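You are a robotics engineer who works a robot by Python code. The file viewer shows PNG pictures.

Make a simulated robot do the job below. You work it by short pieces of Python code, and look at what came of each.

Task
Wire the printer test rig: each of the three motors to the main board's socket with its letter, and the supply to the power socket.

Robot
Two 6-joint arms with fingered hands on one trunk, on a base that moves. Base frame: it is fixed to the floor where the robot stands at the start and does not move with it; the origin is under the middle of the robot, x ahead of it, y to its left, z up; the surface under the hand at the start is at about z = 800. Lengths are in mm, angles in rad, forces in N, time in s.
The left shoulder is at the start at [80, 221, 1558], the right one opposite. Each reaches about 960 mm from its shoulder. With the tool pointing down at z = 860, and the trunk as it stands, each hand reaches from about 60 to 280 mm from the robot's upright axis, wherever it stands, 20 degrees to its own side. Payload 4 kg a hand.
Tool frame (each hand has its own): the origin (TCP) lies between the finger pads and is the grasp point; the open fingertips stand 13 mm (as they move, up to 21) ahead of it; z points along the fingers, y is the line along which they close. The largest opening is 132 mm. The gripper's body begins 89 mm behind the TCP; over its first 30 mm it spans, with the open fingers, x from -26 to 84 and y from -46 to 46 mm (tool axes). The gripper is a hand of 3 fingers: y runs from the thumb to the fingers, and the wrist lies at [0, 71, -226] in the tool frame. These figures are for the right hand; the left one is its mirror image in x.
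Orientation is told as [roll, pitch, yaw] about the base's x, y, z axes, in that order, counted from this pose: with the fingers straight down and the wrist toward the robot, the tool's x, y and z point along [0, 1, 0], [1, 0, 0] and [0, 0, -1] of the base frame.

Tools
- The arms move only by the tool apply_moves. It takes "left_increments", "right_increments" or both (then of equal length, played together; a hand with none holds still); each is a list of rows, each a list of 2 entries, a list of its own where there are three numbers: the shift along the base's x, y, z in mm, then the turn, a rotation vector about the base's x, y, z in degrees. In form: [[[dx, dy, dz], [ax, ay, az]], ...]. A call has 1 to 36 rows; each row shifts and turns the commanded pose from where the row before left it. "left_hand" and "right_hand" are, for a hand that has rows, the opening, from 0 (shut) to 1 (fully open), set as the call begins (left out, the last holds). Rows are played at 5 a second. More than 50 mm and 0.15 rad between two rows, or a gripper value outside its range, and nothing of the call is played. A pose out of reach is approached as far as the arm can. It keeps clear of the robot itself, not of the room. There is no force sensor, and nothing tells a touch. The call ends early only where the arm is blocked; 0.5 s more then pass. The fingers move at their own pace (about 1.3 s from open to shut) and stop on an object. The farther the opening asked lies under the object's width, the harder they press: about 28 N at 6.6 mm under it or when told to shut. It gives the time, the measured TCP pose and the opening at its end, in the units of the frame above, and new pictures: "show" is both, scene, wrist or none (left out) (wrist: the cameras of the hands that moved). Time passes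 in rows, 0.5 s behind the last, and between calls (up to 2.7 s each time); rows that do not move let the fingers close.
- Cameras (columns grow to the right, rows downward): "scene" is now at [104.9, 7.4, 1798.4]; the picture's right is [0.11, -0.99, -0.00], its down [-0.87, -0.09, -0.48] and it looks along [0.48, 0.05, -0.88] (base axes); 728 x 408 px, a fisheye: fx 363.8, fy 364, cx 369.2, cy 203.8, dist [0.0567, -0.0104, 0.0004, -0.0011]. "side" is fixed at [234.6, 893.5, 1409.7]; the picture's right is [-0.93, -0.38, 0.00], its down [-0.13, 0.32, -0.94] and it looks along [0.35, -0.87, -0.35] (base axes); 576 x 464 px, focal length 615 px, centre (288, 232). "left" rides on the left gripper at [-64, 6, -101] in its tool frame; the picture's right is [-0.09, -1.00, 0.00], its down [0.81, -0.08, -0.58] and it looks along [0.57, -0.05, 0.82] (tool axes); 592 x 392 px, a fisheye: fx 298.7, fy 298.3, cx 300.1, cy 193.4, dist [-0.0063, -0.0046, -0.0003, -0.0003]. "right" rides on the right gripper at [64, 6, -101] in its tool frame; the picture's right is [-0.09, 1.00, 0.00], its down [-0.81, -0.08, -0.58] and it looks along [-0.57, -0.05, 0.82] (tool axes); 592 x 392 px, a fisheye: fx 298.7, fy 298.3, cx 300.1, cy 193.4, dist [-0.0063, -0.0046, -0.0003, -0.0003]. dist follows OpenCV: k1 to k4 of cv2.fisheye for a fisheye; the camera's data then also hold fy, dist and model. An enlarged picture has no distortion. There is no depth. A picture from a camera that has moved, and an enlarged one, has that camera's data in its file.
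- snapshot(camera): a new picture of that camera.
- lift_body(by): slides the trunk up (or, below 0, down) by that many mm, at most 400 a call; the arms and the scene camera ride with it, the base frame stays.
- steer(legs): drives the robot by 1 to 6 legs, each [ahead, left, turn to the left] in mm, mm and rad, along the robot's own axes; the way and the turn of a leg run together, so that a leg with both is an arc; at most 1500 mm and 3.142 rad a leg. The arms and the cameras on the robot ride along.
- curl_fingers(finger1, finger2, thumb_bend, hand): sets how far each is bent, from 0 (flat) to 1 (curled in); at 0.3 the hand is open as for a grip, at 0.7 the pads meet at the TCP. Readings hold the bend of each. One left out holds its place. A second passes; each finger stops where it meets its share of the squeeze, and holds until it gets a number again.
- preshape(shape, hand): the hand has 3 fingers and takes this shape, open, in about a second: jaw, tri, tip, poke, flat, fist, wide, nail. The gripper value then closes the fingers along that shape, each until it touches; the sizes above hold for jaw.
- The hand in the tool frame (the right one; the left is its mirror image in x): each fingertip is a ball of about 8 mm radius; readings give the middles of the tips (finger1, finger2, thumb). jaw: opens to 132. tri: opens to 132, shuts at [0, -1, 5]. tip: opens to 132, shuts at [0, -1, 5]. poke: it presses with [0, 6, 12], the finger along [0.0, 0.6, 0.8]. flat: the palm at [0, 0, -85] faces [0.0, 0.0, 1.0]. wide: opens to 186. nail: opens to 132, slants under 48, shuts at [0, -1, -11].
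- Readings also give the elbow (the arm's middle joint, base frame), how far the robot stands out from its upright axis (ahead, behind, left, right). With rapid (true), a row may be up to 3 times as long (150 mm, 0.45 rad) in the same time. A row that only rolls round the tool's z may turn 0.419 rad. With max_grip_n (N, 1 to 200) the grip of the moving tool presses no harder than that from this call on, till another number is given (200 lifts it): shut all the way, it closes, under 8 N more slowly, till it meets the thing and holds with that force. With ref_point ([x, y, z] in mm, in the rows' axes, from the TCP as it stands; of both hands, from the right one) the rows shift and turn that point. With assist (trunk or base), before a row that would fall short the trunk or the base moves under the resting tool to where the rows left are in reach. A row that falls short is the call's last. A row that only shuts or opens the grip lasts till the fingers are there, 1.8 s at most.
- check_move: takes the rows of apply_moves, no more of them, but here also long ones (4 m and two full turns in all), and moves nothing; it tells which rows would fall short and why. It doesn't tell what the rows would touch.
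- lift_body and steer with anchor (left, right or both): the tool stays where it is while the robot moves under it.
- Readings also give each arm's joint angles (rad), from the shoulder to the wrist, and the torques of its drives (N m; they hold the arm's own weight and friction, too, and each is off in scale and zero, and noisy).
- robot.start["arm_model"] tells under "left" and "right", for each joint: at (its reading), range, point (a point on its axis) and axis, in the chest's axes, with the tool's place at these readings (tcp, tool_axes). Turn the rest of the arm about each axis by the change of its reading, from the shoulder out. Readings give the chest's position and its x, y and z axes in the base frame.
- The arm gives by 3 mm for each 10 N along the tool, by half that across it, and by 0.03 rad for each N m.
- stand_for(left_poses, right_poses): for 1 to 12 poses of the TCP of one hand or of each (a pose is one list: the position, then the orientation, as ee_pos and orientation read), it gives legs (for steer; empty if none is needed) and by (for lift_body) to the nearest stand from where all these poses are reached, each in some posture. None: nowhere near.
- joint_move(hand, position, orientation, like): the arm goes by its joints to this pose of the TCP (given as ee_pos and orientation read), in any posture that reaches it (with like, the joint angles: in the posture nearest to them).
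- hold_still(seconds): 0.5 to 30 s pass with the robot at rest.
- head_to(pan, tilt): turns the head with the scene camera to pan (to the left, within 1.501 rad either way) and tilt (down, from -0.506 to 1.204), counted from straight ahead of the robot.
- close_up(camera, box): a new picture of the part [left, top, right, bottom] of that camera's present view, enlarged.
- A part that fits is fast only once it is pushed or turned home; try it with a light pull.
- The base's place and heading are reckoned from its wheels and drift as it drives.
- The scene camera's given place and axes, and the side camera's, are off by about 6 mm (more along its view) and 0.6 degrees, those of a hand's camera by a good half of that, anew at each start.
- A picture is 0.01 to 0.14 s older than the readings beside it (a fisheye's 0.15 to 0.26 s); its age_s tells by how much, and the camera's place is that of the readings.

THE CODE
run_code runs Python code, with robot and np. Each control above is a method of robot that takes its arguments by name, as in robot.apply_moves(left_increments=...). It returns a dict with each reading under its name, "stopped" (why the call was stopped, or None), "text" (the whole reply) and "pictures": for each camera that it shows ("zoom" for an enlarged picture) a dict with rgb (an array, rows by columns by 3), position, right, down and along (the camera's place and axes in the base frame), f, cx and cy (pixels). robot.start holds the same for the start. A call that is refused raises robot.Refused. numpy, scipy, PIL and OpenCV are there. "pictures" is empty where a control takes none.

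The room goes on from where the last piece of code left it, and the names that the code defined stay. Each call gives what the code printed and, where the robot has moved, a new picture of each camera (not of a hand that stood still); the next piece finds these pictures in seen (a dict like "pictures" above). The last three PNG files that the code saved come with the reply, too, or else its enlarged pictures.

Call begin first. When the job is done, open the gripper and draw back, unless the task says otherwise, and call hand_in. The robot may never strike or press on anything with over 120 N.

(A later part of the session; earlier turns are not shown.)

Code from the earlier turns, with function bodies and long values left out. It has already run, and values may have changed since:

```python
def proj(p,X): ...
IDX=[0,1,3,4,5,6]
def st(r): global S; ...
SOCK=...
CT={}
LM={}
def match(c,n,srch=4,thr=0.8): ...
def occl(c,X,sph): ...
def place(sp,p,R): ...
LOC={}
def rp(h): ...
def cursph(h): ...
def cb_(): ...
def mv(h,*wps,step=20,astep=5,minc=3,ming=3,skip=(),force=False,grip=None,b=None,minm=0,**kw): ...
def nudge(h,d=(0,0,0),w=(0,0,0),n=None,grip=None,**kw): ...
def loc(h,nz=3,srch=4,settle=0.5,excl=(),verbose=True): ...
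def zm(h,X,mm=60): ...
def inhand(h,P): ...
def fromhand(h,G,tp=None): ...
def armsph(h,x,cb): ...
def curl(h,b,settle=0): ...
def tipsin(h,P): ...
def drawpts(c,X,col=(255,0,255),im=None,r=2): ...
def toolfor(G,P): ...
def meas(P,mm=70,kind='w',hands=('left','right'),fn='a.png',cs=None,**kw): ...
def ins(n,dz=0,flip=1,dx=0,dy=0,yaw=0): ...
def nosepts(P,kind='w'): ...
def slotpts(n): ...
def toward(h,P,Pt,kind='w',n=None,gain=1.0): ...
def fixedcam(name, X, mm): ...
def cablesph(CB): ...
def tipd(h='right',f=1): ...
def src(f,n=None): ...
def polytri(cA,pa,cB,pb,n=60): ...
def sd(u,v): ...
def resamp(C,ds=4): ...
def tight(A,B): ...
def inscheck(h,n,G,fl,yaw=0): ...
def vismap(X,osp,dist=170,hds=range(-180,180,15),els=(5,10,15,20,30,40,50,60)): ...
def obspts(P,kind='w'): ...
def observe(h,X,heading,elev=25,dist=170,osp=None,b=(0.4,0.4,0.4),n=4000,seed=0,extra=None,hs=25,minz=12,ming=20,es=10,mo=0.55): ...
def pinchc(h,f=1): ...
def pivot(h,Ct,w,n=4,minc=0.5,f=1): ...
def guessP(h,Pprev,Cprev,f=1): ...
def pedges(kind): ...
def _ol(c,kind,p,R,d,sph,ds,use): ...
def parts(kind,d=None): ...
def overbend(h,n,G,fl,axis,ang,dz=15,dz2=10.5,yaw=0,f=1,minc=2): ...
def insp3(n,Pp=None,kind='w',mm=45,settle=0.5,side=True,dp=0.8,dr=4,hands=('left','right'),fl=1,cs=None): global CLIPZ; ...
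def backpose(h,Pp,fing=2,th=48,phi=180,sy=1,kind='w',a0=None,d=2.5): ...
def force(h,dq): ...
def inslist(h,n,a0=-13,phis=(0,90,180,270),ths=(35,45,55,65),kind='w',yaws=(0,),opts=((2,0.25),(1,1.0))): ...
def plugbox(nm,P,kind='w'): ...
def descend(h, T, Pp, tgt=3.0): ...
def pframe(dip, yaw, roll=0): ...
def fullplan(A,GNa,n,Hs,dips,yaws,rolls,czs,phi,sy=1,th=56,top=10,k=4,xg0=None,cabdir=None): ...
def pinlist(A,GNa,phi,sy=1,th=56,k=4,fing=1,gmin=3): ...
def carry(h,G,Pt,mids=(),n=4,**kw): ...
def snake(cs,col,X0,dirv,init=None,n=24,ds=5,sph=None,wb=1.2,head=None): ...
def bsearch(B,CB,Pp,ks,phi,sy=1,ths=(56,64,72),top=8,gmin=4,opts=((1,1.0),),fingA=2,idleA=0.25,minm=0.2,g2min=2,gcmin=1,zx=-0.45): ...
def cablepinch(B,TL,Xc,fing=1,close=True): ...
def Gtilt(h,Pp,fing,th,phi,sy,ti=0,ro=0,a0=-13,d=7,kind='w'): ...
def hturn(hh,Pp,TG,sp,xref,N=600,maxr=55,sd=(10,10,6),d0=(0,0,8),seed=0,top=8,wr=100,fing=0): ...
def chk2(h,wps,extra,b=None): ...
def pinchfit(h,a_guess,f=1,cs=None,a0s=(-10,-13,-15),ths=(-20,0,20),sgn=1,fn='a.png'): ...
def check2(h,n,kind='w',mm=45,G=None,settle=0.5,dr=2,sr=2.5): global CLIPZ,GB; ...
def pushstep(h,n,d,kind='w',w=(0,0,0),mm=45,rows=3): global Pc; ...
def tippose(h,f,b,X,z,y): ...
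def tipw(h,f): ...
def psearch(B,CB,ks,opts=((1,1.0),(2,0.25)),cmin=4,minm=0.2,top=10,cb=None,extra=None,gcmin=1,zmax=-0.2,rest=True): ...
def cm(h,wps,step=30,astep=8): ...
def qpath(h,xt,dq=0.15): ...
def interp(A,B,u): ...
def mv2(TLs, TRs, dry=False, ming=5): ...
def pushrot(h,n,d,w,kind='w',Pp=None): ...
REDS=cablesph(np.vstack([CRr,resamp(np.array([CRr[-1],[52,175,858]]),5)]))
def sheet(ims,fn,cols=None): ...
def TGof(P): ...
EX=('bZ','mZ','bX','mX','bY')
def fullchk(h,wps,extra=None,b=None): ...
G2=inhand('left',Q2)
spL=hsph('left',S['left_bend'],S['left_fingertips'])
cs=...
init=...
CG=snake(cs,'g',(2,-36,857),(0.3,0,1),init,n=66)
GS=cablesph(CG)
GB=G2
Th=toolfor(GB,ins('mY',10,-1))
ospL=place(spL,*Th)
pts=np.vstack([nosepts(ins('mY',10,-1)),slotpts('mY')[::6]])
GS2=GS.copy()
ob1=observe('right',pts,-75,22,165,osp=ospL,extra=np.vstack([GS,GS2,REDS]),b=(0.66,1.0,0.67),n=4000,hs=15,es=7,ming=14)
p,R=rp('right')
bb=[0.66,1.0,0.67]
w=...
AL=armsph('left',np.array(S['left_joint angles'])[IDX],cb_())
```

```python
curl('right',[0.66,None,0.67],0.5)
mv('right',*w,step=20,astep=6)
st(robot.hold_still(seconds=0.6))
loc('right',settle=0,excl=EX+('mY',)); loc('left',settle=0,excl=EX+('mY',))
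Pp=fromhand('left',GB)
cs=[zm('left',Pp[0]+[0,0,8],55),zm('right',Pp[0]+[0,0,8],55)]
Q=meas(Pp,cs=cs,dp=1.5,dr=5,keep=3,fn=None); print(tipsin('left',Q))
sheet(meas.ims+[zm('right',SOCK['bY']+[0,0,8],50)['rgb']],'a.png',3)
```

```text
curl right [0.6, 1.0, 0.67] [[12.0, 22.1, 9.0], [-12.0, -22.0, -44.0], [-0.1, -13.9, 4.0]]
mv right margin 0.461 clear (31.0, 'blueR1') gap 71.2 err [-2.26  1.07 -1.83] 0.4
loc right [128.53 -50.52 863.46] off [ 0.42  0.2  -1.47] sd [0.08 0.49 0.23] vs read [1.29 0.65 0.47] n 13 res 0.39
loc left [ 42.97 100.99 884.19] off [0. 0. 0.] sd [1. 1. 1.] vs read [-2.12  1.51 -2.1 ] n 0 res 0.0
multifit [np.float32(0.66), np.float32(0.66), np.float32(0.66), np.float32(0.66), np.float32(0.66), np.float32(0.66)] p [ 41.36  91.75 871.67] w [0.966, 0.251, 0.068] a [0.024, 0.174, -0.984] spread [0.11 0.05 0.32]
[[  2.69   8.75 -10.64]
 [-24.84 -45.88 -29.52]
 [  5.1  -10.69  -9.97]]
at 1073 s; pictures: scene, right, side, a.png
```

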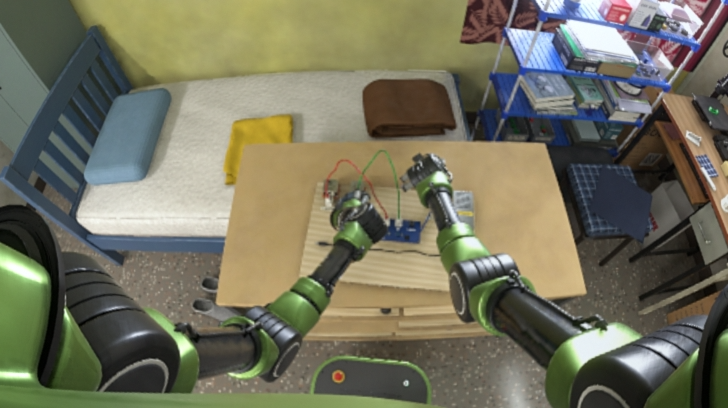

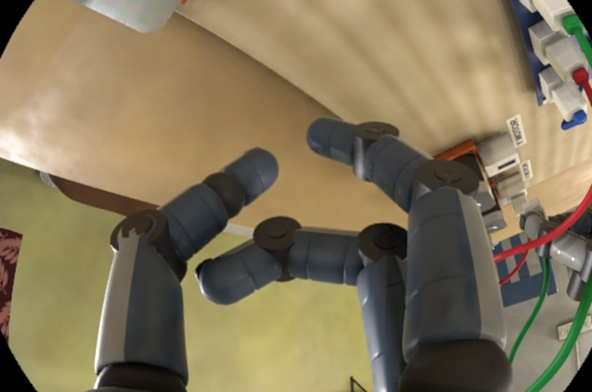

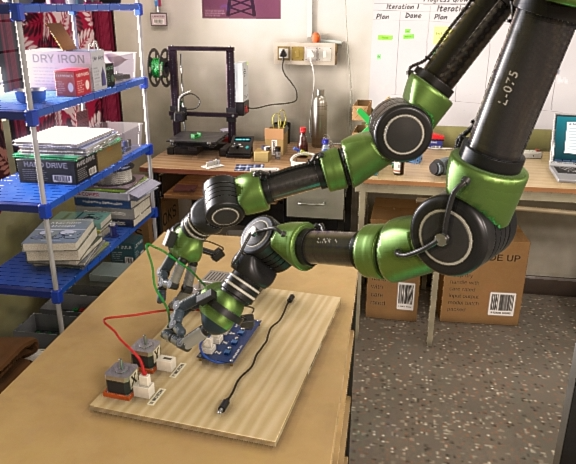

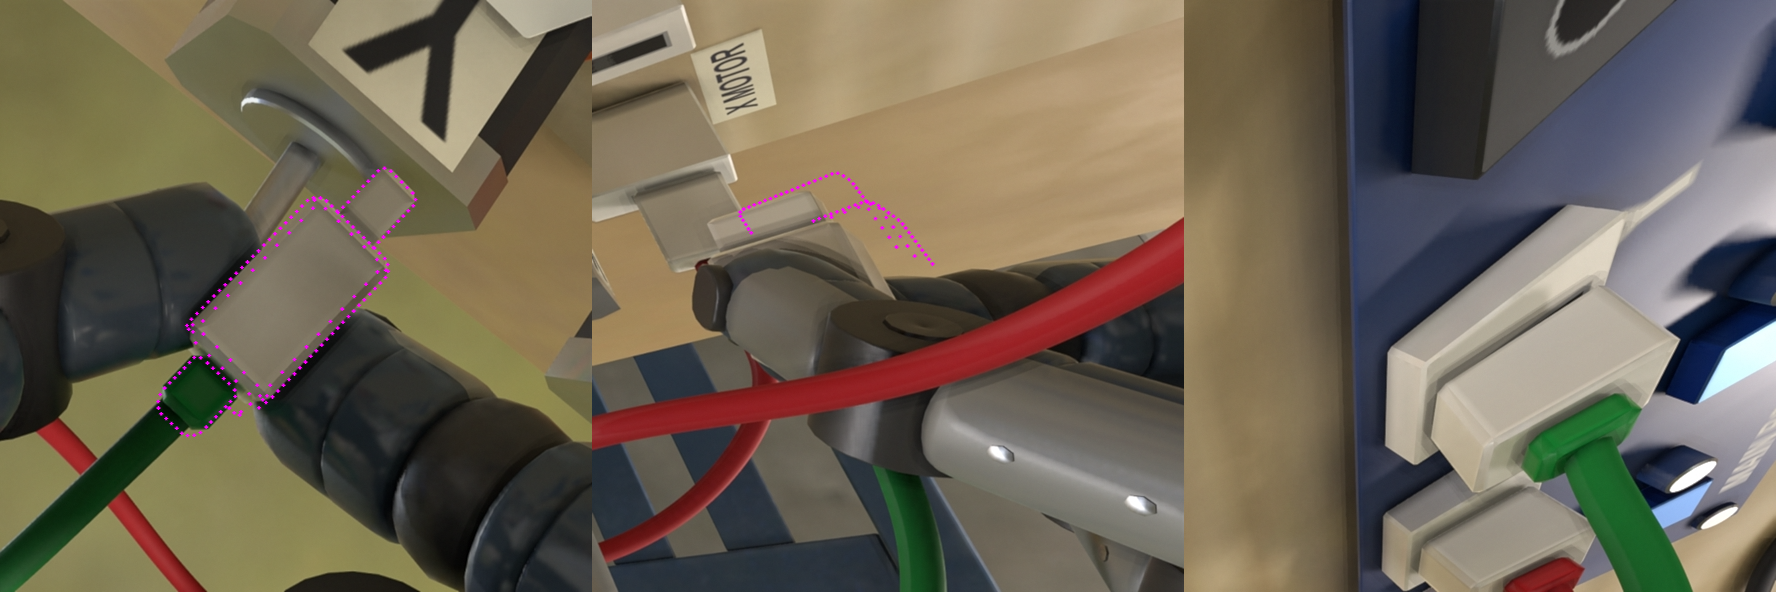

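```python
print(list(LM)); src(loc); src(match)
loc('left',settle=0,excl=EX)
```

```text
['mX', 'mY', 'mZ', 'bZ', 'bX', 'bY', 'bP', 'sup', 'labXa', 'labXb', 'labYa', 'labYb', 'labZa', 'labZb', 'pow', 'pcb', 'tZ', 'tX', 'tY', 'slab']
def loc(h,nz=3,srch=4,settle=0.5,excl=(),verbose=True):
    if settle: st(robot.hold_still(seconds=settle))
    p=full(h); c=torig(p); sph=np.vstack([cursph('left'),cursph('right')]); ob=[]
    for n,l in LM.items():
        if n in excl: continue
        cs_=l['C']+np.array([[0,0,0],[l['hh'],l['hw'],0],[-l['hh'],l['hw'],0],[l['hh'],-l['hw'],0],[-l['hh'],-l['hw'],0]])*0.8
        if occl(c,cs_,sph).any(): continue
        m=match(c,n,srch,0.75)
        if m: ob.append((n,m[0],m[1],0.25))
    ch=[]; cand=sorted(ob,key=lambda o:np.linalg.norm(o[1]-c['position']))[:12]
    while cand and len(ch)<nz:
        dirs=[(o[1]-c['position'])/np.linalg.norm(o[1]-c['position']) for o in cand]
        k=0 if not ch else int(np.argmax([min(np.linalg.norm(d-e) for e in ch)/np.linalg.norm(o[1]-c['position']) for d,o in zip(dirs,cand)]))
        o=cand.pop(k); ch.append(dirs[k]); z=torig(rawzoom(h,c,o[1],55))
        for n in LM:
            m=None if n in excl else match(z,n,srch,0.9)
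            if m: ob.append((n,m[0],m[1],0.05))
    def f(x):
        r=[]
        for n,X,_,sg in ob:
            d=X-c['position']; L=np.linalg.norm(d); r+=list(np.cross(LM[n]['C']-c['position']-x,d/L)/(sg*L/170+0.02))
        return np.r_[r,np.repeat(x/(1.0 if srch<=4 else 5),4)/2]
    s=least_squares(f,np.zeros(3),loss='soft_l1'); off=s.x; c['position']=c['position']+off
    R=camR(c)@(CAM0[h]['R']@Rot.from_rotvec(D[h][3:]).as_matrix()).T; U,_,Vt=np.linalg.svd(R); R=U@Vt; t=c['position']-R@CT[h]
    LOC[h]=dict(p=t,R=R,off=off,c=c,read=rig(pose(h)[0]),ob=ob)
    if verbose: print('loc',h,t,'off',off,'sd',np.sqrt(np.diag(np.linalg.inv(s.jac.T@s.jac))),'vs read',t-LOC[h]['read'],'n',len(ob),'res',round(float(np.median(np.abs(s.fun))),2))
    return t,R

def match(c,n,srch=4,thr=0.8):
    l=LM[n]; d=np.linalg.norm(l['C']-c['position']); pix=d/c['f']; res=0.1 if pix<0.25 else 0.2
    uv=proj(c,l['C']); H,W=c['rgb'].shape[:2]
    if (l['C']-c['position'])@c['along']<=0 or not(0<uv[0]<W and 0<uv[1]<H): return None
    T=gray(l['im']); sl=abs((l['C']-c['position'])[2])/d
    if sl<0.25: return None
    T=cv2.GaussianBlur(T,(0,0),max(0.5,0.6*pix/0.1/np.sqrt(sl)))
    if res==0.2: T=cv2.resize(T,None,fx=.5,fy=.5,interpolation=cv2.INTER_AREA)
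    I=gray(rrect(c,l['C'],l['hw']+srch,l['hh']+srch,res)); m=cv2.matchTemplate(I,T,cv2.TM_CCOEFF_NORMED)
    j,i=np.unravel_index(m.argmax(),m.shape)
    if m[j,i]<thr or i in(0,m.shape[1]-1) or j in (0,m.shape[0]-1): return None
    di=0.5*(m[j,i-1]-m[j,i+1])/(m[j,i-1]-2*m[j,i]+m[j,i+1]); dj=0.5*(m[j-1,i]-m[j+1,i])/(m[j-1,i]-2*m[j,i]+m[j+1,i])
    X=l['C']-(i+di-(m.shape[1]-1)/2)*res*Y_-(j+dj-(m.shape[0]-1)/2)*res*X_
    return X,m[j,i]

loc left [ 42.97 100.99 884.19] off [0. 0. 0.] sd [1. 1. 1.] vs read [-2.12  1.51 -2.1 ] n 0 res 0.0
at 1073 s; pictures: none, as the robot has not moved
```

```python
loc('left',settle=0,srch=9,excl=EX); print([(o[0],np.round(LM[o[0]]['C']-o[1],1)) for o in LOC['left']['ob']])
c=LOC['left']['c']; print(c['position'])
sph=np.vstack([cursph('left'),cursph('right')])
for n in ('mY','labYa','labYb','labXa','labXb','tZ','pcb'):
    l=LM[n]; cs_=l['C']+np.array([[0,0,0],[l['hh'],l['hw'],0],[-l['hh'],l['hw'],0],[l['hh'],-l['hw'],0],[-l['hh'],-l['hw'],0]])*0.8
    print(n,occl(c,cs_,sph),proj(c,l['C']),match(c,n,9,0.5))
sheet([drawpts(c,np.array([l['C'] for l in LM.values()]),(255,0,255))],'a.png')
```

```text
loc left [ 45.37 101.16 885.92] off [2.4  0.17 1.73] sd [0.13 0.06 0.09] vs read [ 0.27  1.67 -0.37] n 11 res 0.3
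[('mY', array([5.2, 1.2, 0. ])), ('labXa', array([4.6, 3. , 0. ])), ('labXb', array([4.5, 2.4, 0. ])), ('labYa', array([4.2, 1.2, 0. ])), ('labYb', array([4.1, 0.7, 0. ])), ('mY', array([5.4, 1. , 0. ])), ('labYa', array([4.2, 1.1, 0. ])), ('labYb', array([4.2, 0.7, 0. ])), ('labXa', array([4.6, 2.7, 0. ])), ('labXb', array([4.5, 2.3, 0. ])), ('mY', array([5.3, 1.1, 0. ]))]
[-68.18  58.13 902.06]
mY [False False False False False] [346.45  75.68] (array([ 52.16,  94.77, 832.1 ]), np.float32(0.9763613))
labYa [False False False False False] [404.98  55.25] (array([ 33.74, 105.93, 811.96]), np.float32(0.97161436))
labYb [False False False False False] [374.91  23.44] (array([ 33.9 ,  85.59, 811.98]), np.float32(0.9658412))
labXa [False False False False False] [483.43 159.07] (array([ 33.27, 185.18, 811.94]), np.float32(0.8978238))
labXb [False False False False False] [468.46 136.56] (array([ 33.45, 164.97, 811.95]), np.float32(0.90395266))
tZ [False False False False False] [ 336.22 -122.27] None
pcb [False False False False False] [ 387.54 -198.26] None
at 1073 s; pictures: a.png
```

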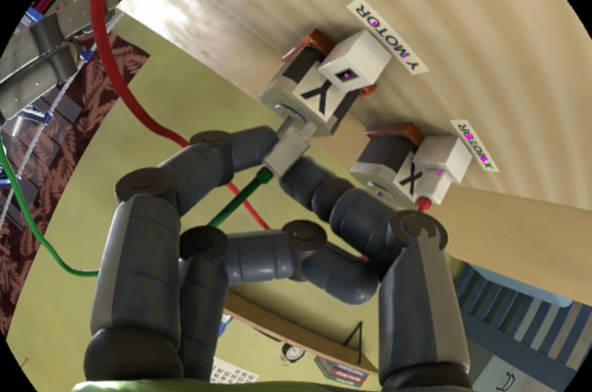

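```python
if '_loc00' not in globals(): _loc00=loc
def loc(h,nz=3,srch=4,settle=0.5,excl=(),verbose=True):
    r=_loc00(h,nz,srch,settle,excl,False)
    if len(LOC[h]['ob'])<5 and srch<9: r=_loc00(h,nz,9,0,excl,False)
    if verbose or len(LOC[h]['ob'])<3: print('loc',h,r[0],'off',LOC[h]['off'],'n',len(LOC[h]['ob']))
    return r
Pp=fromhand('left',GB)
cs=[zm('left',Pp[0]+[0,0,8],55),zm('right',Pp[0]+[0,0,8],55)]
Q=meas(Pp,cs=cs,dp=1.5,dr=5,keep=3); print(tipsin('left',Q))
```

```text
multifit [np.float32(0.83), np.float32(0.83), np.float32(0.83), np.float32(0.83), np.float32(0.83), np.float32(0.83)] p [ 46.02  92.44 872.19] w [0.973, 0.23, -0.01] a [-0.047, 0.155, -0.987] spread [0.   0.02 0.  ]
[[ -0.13   8.48 -11.97]
 [-30.86 -45.09 -28.81]
 [  1.64 -11.04 -11.49]]
at 1073 s; pictures: a.png
```

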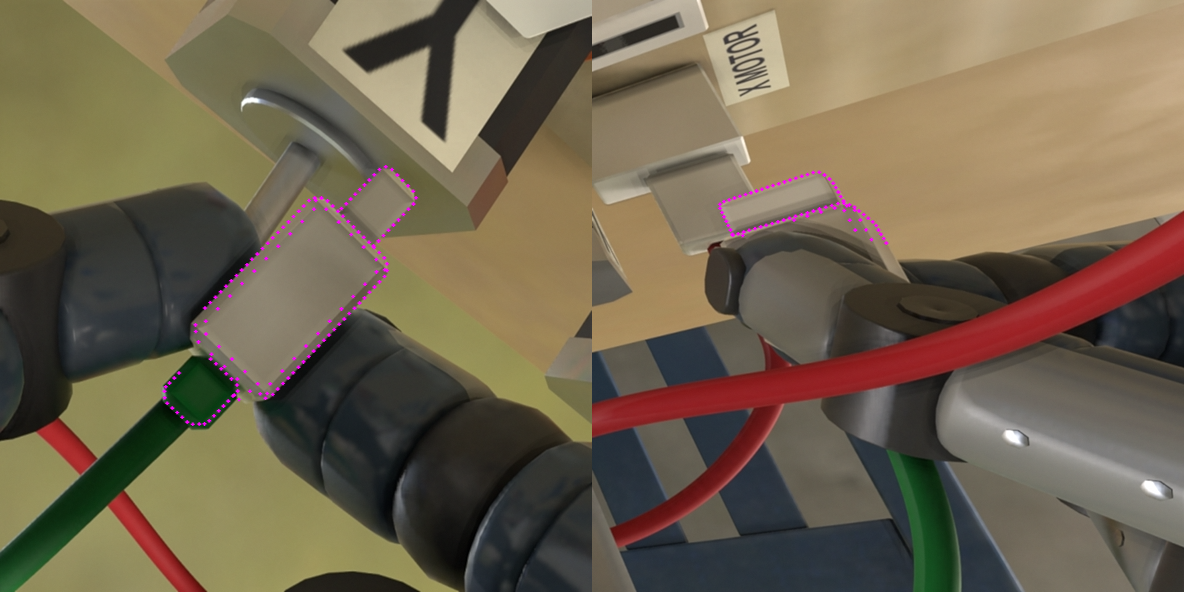

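```python
GB=inhand('left',Q)
w=carry('left',GB,ins('mY',16,-1),mids=[ins('mY',32,-1,dx=-2)],n=3)
fullchk('left',w,REDS)
mv('left',*w,step=5,astep=3)
Pc=check2('left','mY',dr=4,sr=5); print(tipd('left',0))
```

```text
full left margin 0.87 sh 0.05 clear (8.3, 'mYm') gap arms 86.9 gap extra 14.9 [-0.28  0.08  1.2  -0.59 -0.86 -0.26]
mv left margin 0.817 clear (8.3, 'mYm') gap 77.3 err [-1.64 -0.45  0.33] 0.4
multifit [np.float32(0.9), np.float32(0.9), np.float32(0.9), np.float32(0.9), np.float32(0.9), np.float32(0.9)] p [ 52.03  94.47 848.66] w [1.0, 0.014, -0.009] a [-0.009, -0.005, -1.0] spread [0.   0.01 0.01]
tip-slot [-0.02 -0.47  9.67] seat gap 16.57 tilt x,y [-0.53 -0.3 ] yaw 0.8
in hand [ 0.16 -0.08  0.12] [-0.49 -0.72 -0.98]
19.4
at 1077 s; pictures: scene, left, side, a.png
```

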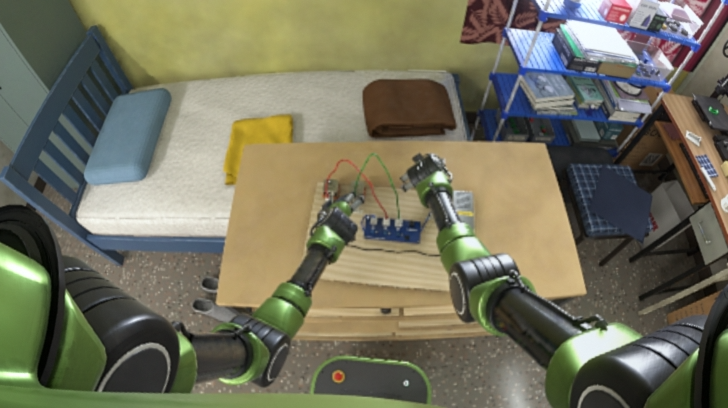

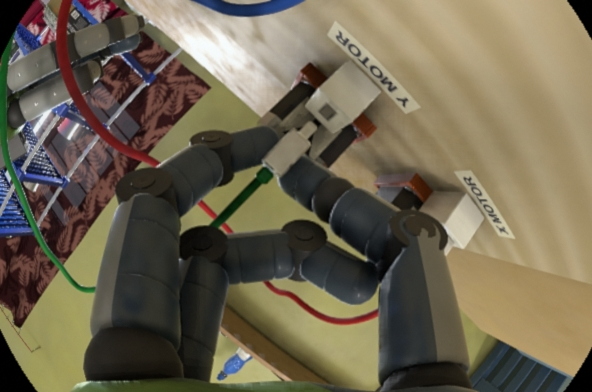

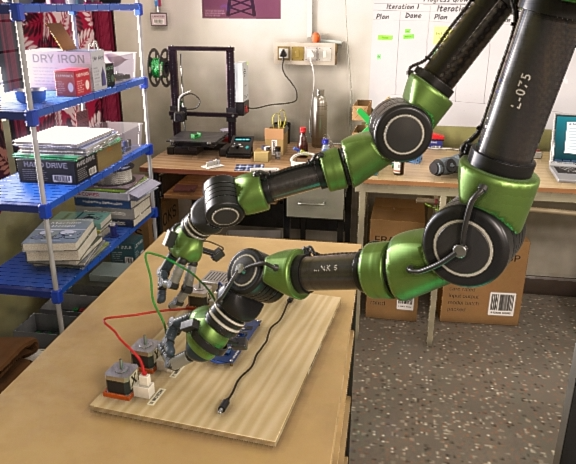

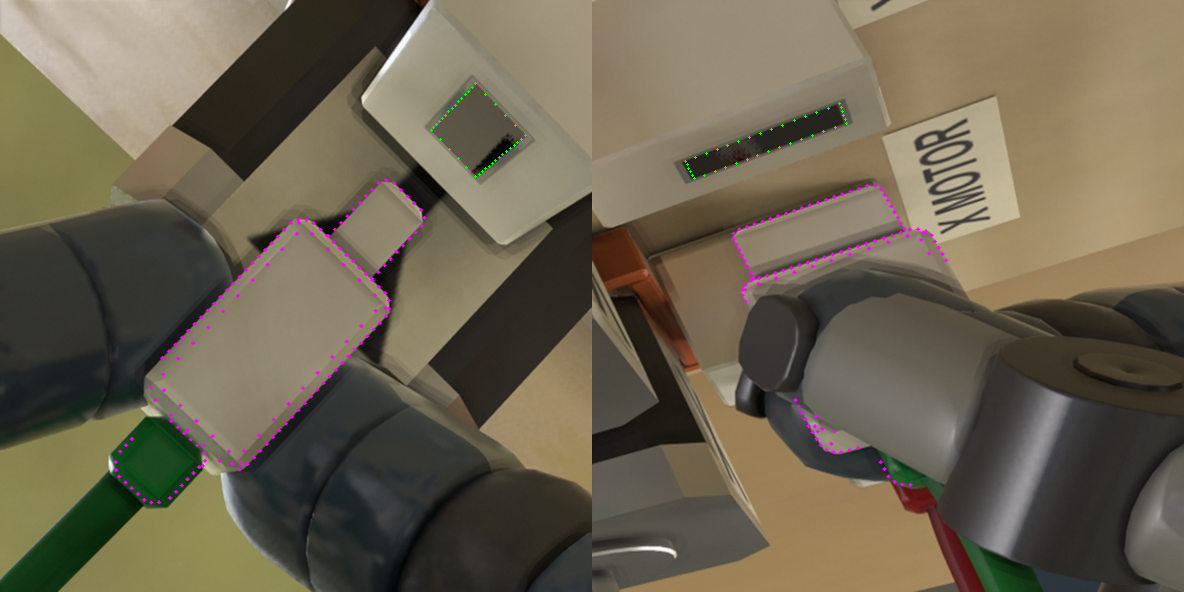

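```python
toward('left',Pc,ins('mY',8.3,-1))
Pc=check2('left','mY')
print(LOC['left']['off'],len(LOC['left']['ob']),len(LOC['right']['ob']))
```

```text
nudge [-0.01  0.36 -8.2 ] [ 0.29 -0.53 -0.8 ]
multifit [np.float32(0.9), np.float32(0.9), np.float32(0.9), np.float32(0.9), np.float32(0.9), np.float32(0.9)] p [ 52.9   94.61 839.9 ] w [1.0, -0.005, 0.004] a [0.004, -0.004, -1.0] spread [0.01 0.03 0.01]
tip-slot [ 0.94 -0.32  0.9 ] seat gap 7.8 tilt x,y [ 0.24 -0.23] yaw -0.3
in hand [-0.15  0.09 -0.14] [-0.05  0.4   0.44]
[2.22 0.9  0.78] 10 11
at 1078 s; pictures: scene, left, side, a.png
```

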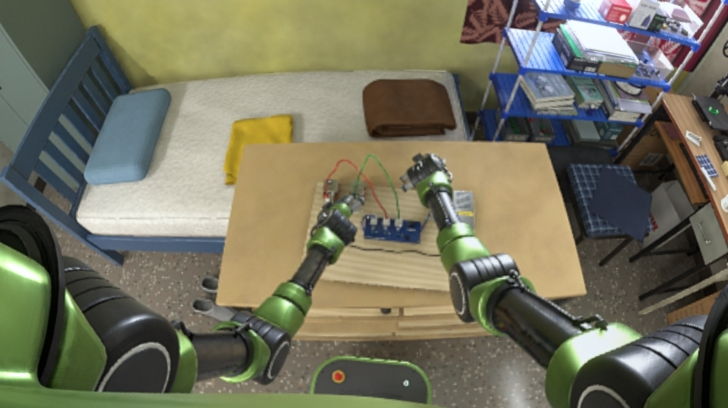

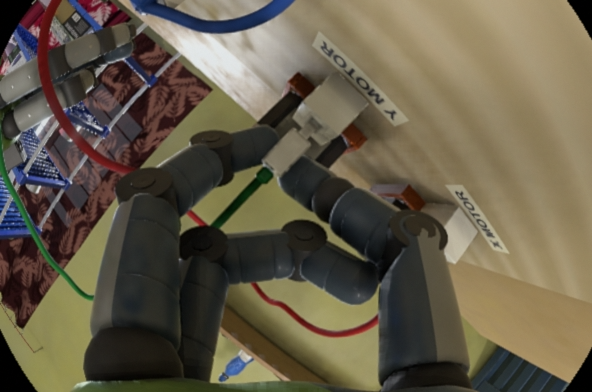

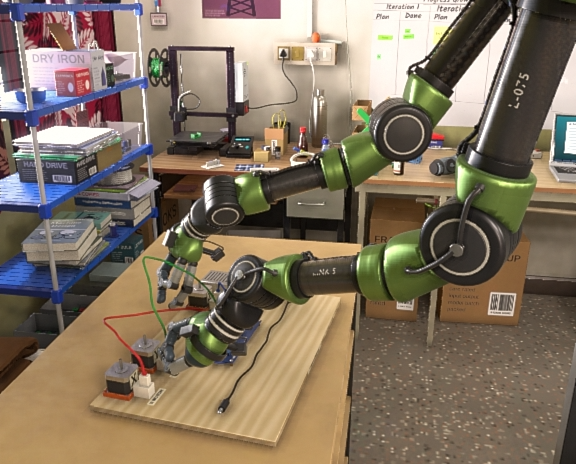

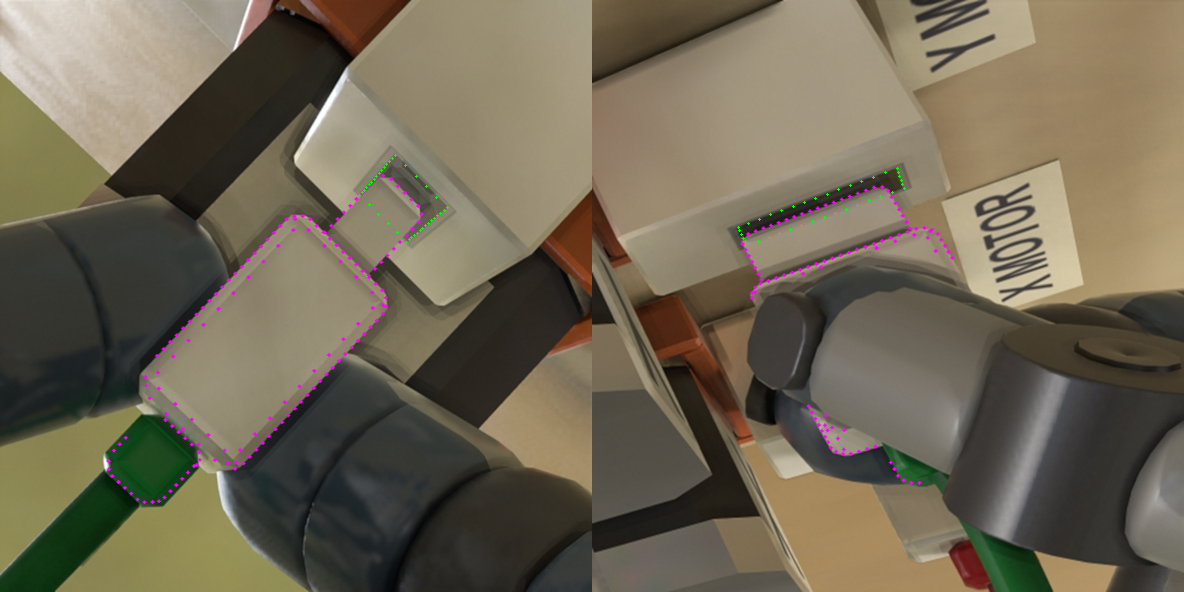

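```python
nudge('left',(-1.0,0.3,0),n=2); Pc=check2('left','mY')
q0=np.array(S['left_joint torques'])
tip=Pc[0]+6.9*Pc[1][:,2]-SOCK['mY']
if abs(tip[0])<0.55 and abs(tip[1])<0.45: pushstep('left','mY',(-tip[0]-0.2,-tip[1],-4))
```

```text
multifit [np.float32(0.9), np.float32(0.9), np.float32(0.9), np.float32(0.9), np.float32(0.9), np.float32(0.9)] p [ 51.85  95.55 840.27] w [1.0, 0.003, 0.001] a [0.001, -0.0, -1.0] spread [0.01 0.02 0.01]
tip-slot [-0.12  0.64  1.27] seat gap 8.17 tilt x,y [ 0.07 -0.01] yaw 0.2
in hand [ 0.11 -0.09  0.06] [ 0.23 -0.22 -0.52]
at 1079 s; pictures: scene, side, a.png
```

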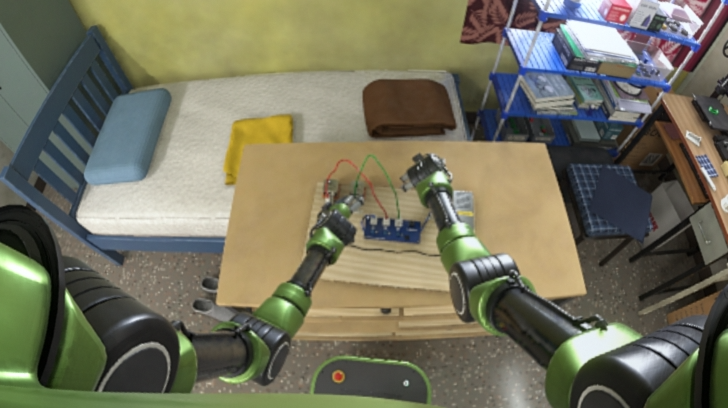

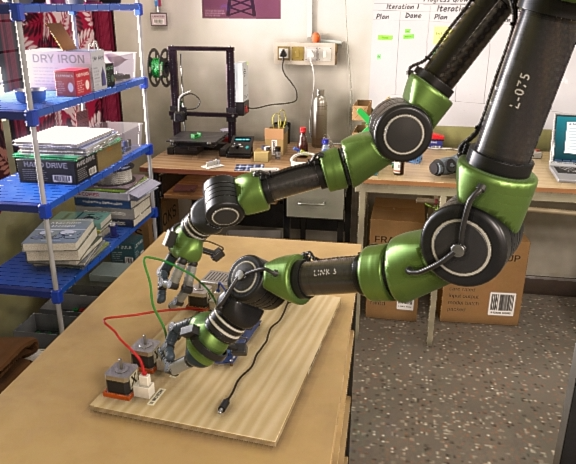

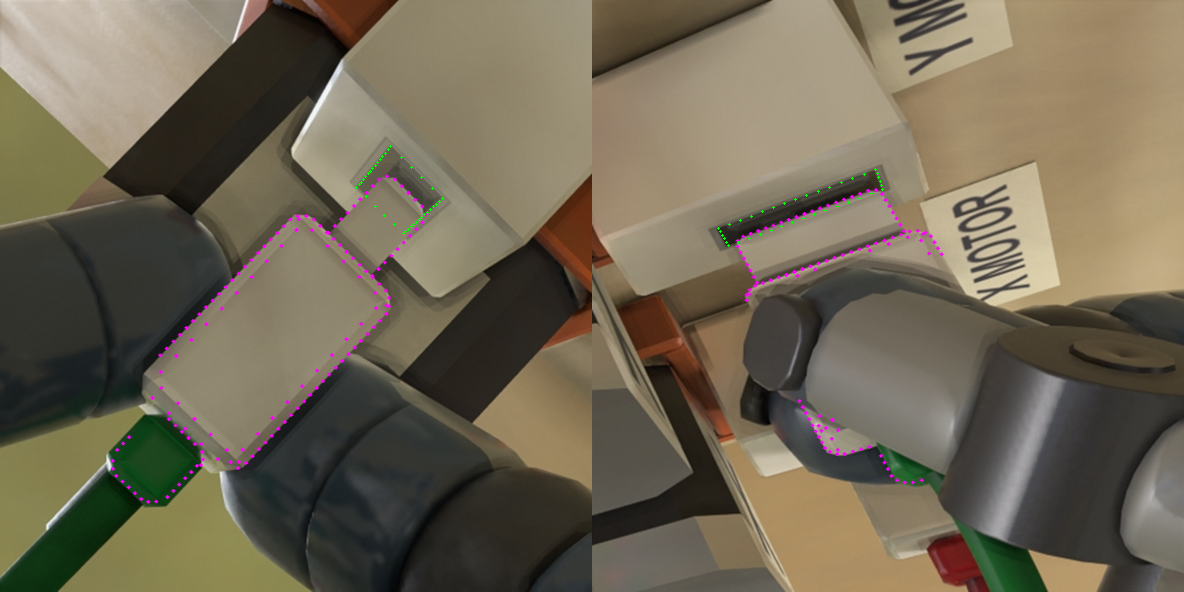

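```python
pushstep('left','mY',(-0.2,-0.5,-4))
```

```text
multifit [np.float32(0.88), np.float32(0.88), np.float32(0.88), np.float32(0.88), np.float32(0.88), np.float32(0.88)] p [ 50.85  94.79 838.13] w [1.0, -0.016, -0.012] a [-0.012, -0.003, -1.0] spread [0.   0.04 0.01]
tip-slot [-1.22 -0.14 -0.86] seat gap 6.04 tilt x,y [-0.69 -0.17] yaw -0.9
in hand [-0.35  0.22 -0.33] [-0.03 -0.8   1.35]
F [ 2.31 -0.89 -5.19] [[12.0, -21.2, -43.0], [-0.1, -0.6, 0.6]] [0.66, 1.0, 0.73]
at 1081 s; pictures: scene, side, a.png
```

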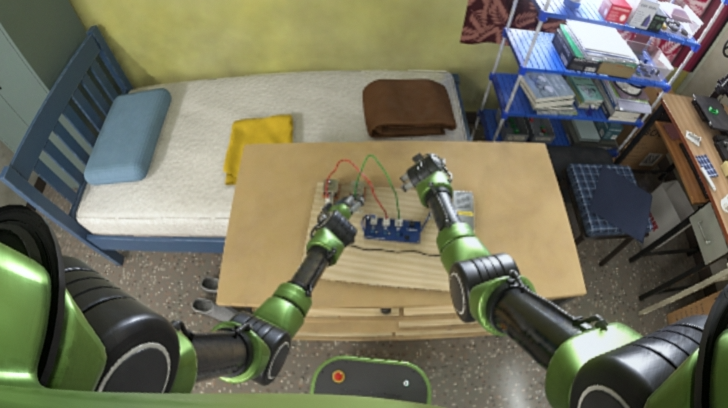

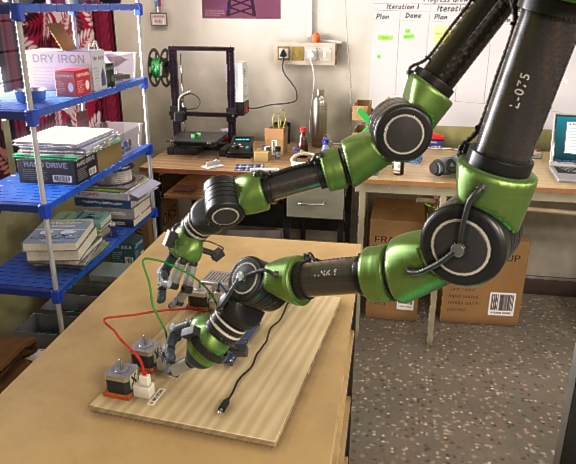

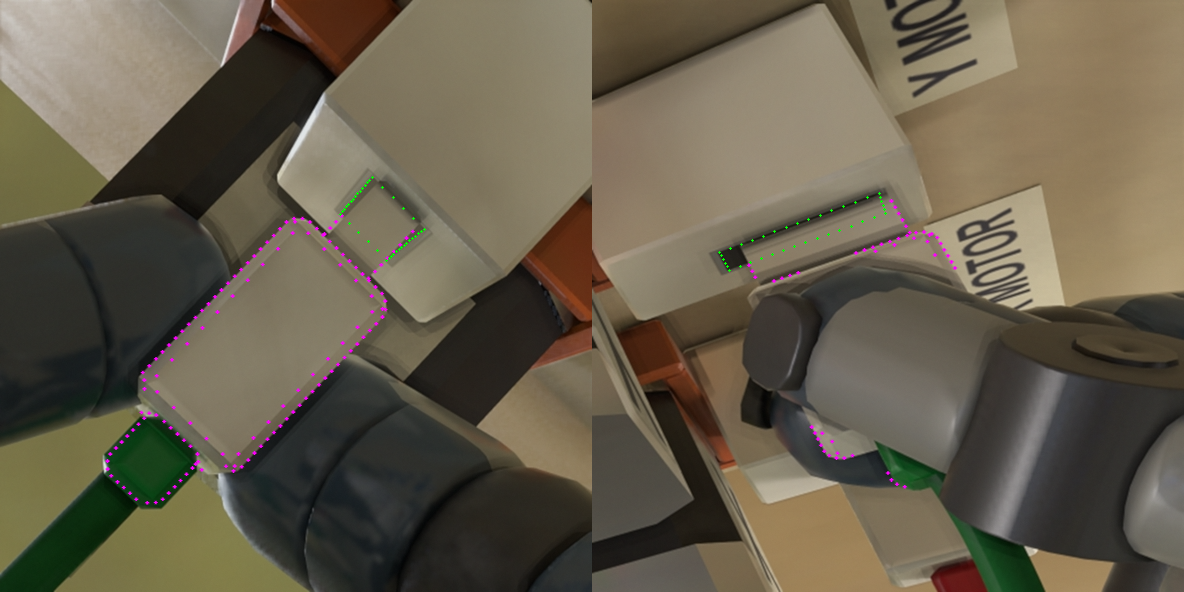

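```python
pushstep('left','mY',(1.4,0.1,-0.5))
```

```text
multifit [np.float32(0.88), np.float32(0.87), np.float32(0.87), np.float32(0.87), np.float32(0.87), np.float32(0.87)] p [ 51.32  94.99 837.64] w [0.999, 0.013, -0.045] a [-0.045, 0.002, -0.999] spread [0.05 0.13 0.01]
tip-slot [-0.97  0.09 -1.35] seat gap 5.55 tilt x,y [-2.56  0.1 ] yaw 0.7
in hand [-0.42 -0.17 -0.35] [ 0.25 -1.74 -1.8 ]
F [ 3.52 -0.17 -6.93] [[12.0, -21.2, -43.0], [-0.1, -0.6, 0.6]] [0.66, 1.0, 0.74]
at 1082 s; pictures: scene, side, a.png
```

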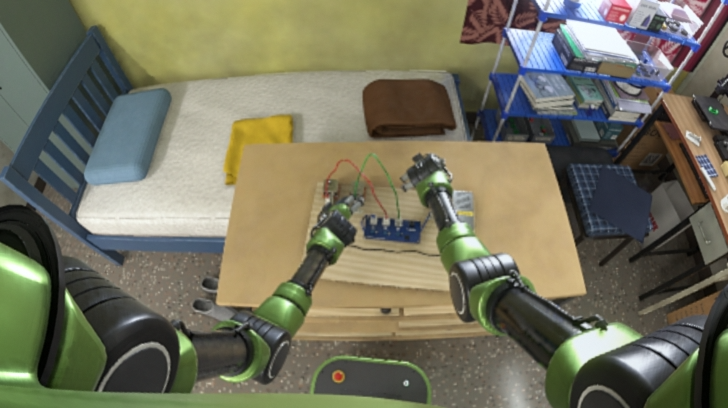

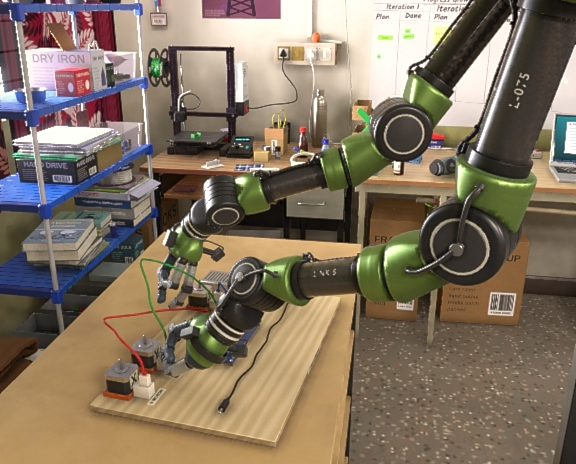

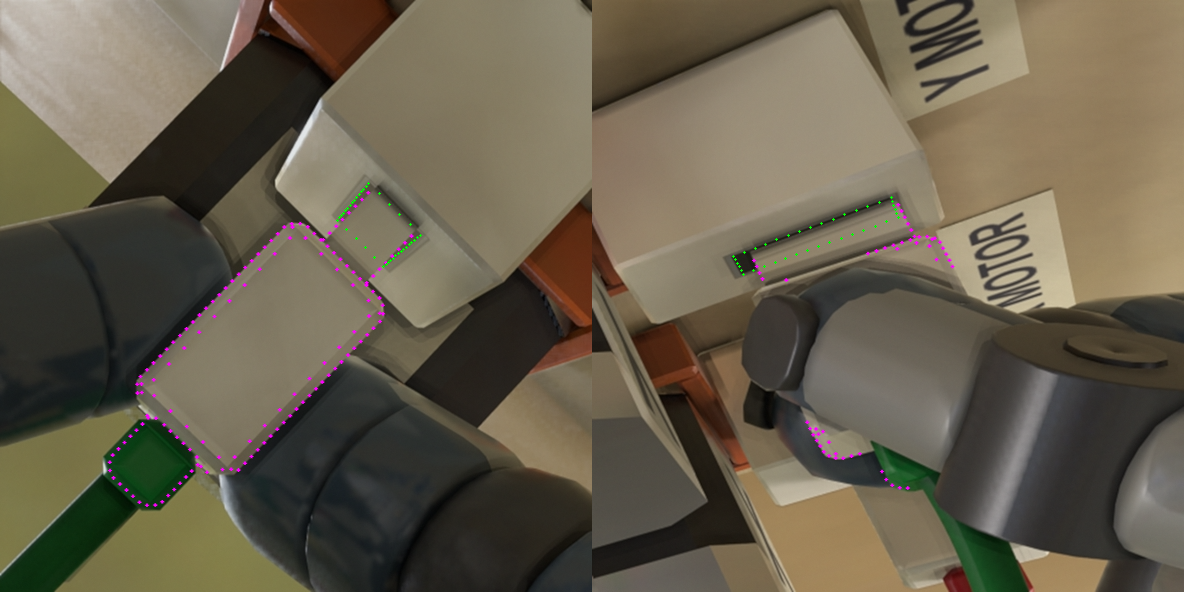

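```python
pushstep('left','mY',(0,0,4.5))
```

```text
multifit [np.float32(0.89), np.float32(0.89), np.float32(0.89), np.float32(0.89), np.float32(0.89), np.float32(0.89)] p [ 52.53  94.97 840.03] w [1.0, -0.006, -0.008] a [-0.008, -0.0, -1.0] spread [0.02 0.03 0.  ]
tip-slot [0.49 0.06 1.04] seat gap 7.94 tilt x,y [-0.47 -0.  ] yaw -0.4
in hand [0.4  0.14 0.46] [-0.22  1.98  1.13]
F [-0.23  0.38  0.48] [[12.0, -21.2, -43.0], [-0.1, -0.6, 0.6]] [0.66, 1.0, 0.74]
at 1083 s; pictures: scene, side, a.png
```

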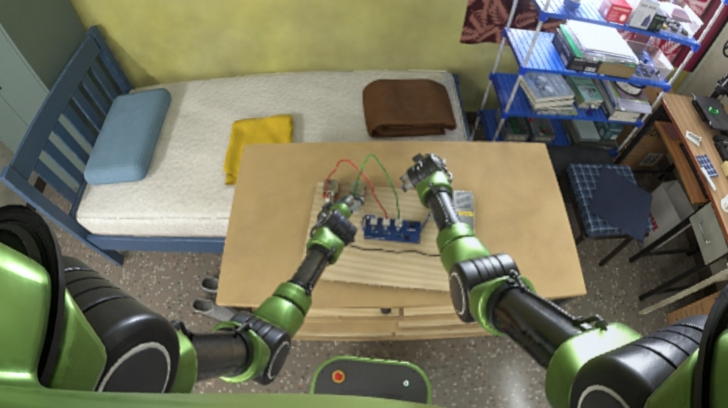

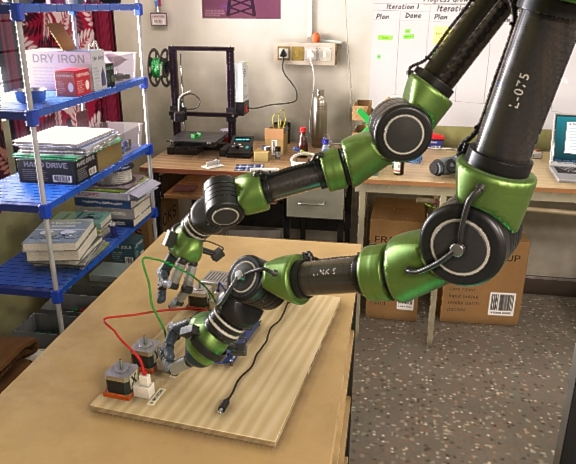

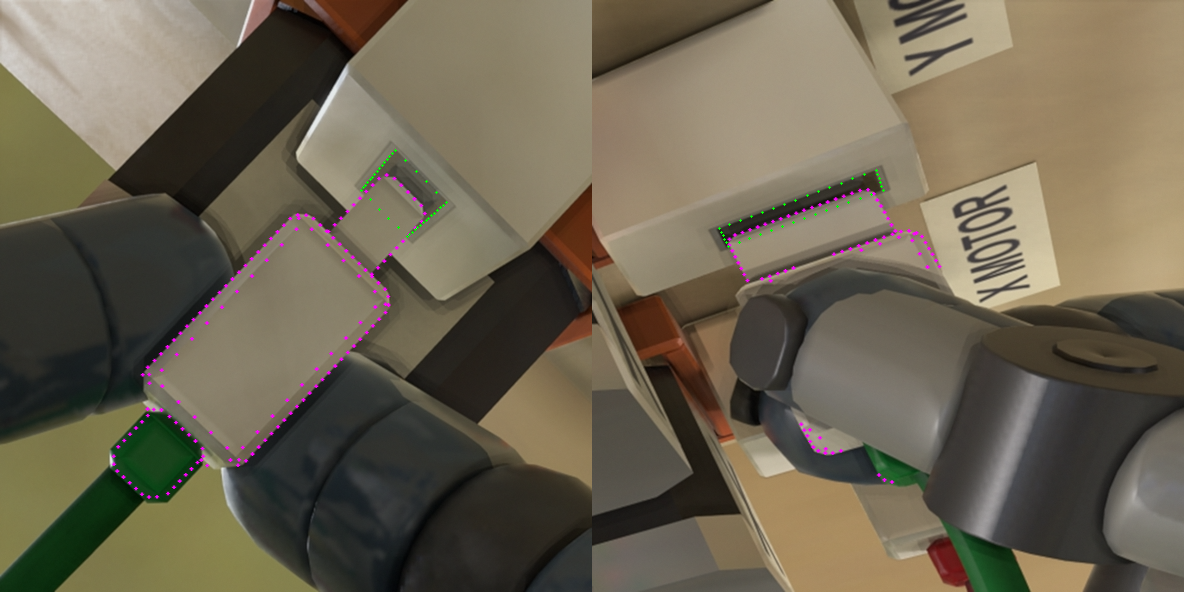

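```python
pushstep('left','mY',(0.1,0,-4.0))
```

```text
multifit [np.float32(0.87), np.float32(0.87), np.float32(0.87), np.float32(0.87), np.float32(0.87), np.float32(0.87)] p [ 52.09  94.81 837.77] w [1.0, -0.005, -0.028] a [-0.028, 0.009, -1.0] spread [0.01 0.09 0.02]
tip-slot [-0.09 -0.03 -1.23] seat gap 5.67 tilt x,y [-1.6   0.52] yaw -0.3
in hand [-0.33 -0.14 -0.17] [ 0.5  -1.09  0.02]
F [ 3.27 -2.5  -5.46] [[12.0, -21.2, -43.0], [-0.1, -0.6, 0.6]] [0.66, 1.0, 0.74]
at 1085 s; pictures: scene, side, a.png
```

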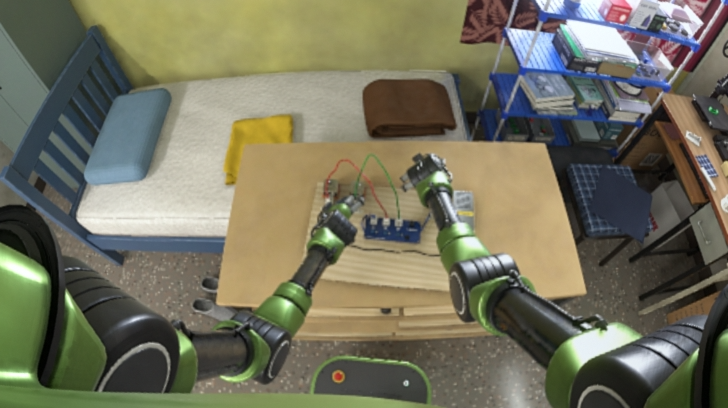

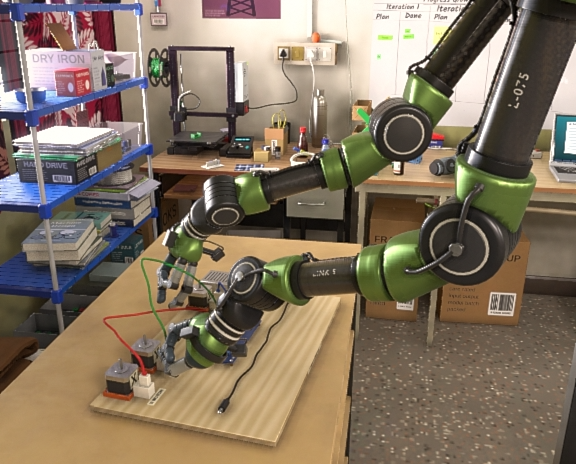

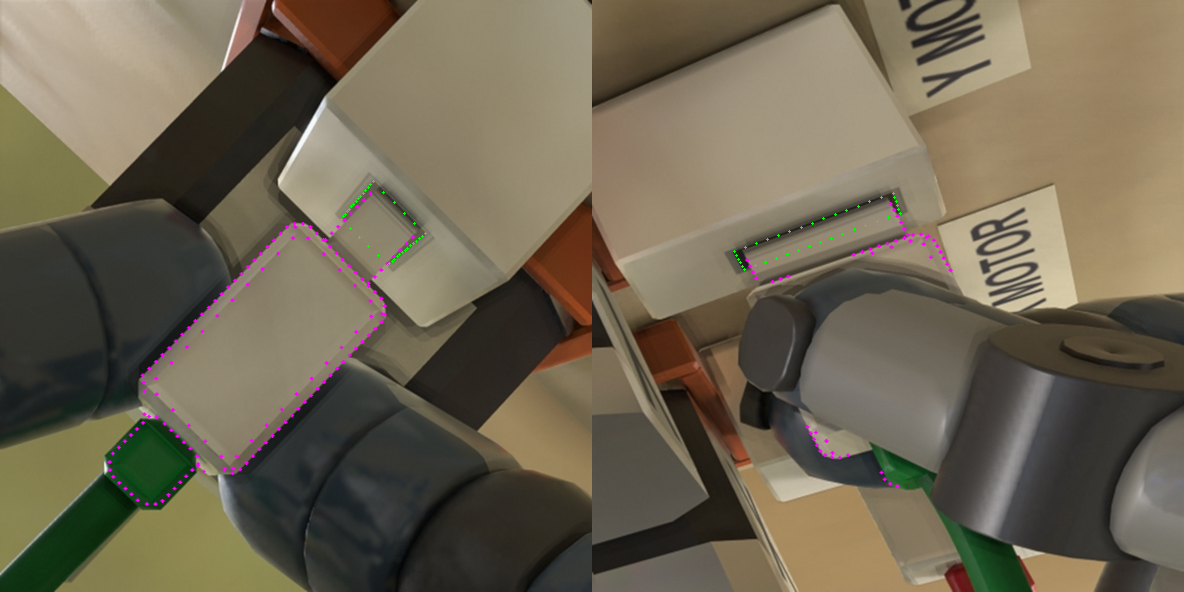

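```python
pushstep('left','mY',(-1.8,0.4,-5.0))
```

```text
multifit [np.float32(0.87), np.float32(0.87), np.float32(0.87), np.float32(0.87), np.float32(0.87), np.float32(0.87)] p [ 52.06  94.91 835.86] w [0.999, 0.008, -0.04] a [-0.04, 0.008, -0.999] spread [0.4  0.04 0.03]
tip-slot [-0.2   0.06 -3.14] seat gap 3.76 tilt x,y [-2.28  0.49] yaw 0.4
in hand [-0.25  0.05 -0.61] [ 0.27 -0.92 -0.77]
F [  4.59  -1.66 -11.81] [[12.0, -21.2, -43.0], [-0.1, -0.6, 0.6]] [0.66, 1.0, 0.74]
at 1086 s; pictures: scene, side, a.png
```

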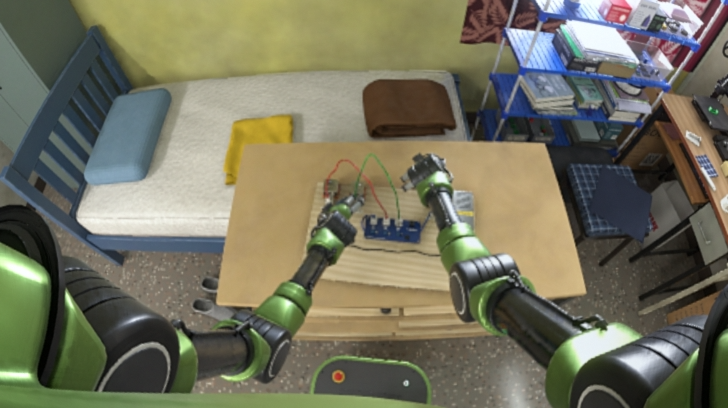

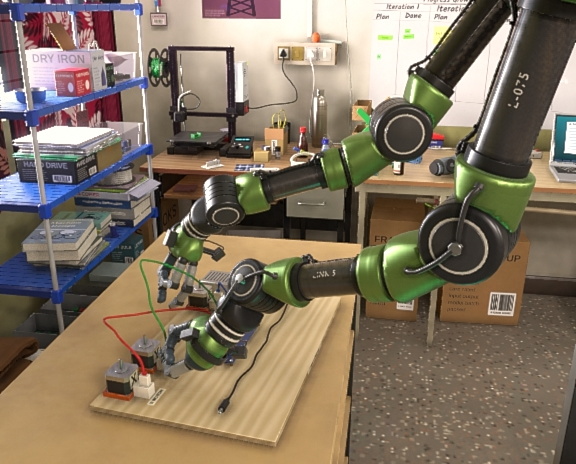

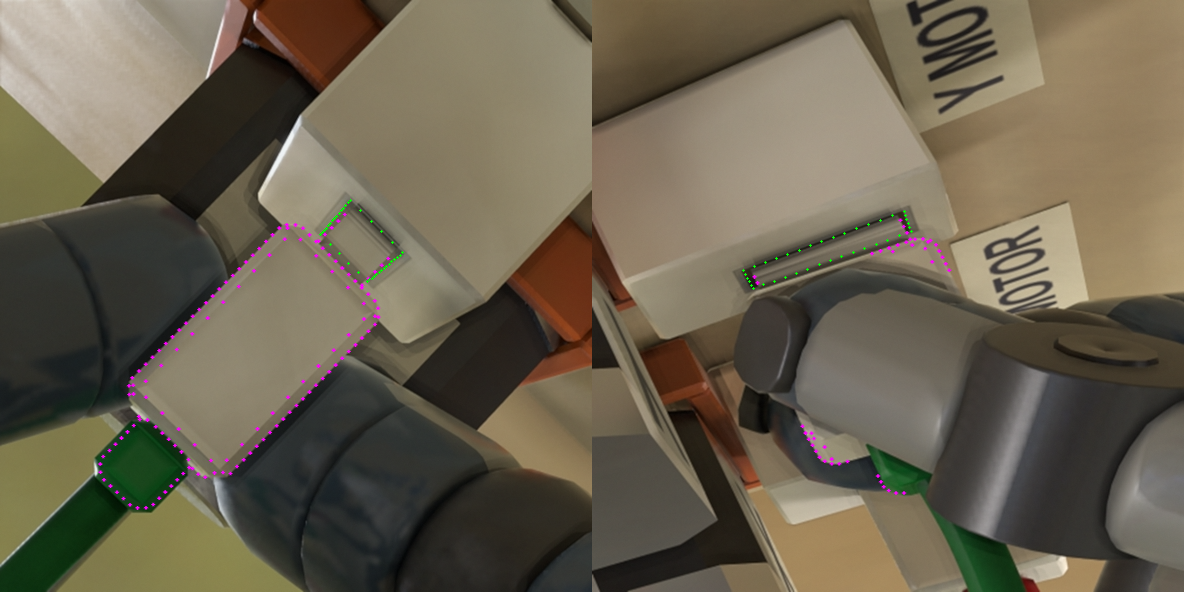

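```python
pushstep('left','mY',(-2.8,0.4,-5.5))
```

```text
multifit [np.float32(0.69), np.float32(0.67), np.float32(0.66), np.float32(0.66), np.float32(0.65), np.float32(0.64)] p [ 50.53  95.8  837.12] w [0.88, -0.458, -0.122] a [-0.028, 0.205, -0.978] spread [0.16 0.3  0.16]
tip-slot [-1.65  2.31 -1.72] seat gap 5.03 tilt x,y [-1.63 11.77] yaw -27.5
in hand [ 0.69 -2.54 -1.7 ] [11.14 -2.65 28.31]
F [ 13.    -1.36 -28.24] [[12.1, -20.6, -43.6], [-0.4, -6.0, 4.1]] [0.68, 1.0, 0.7]
at 1088 s; pictures: scene, side, a.png
```

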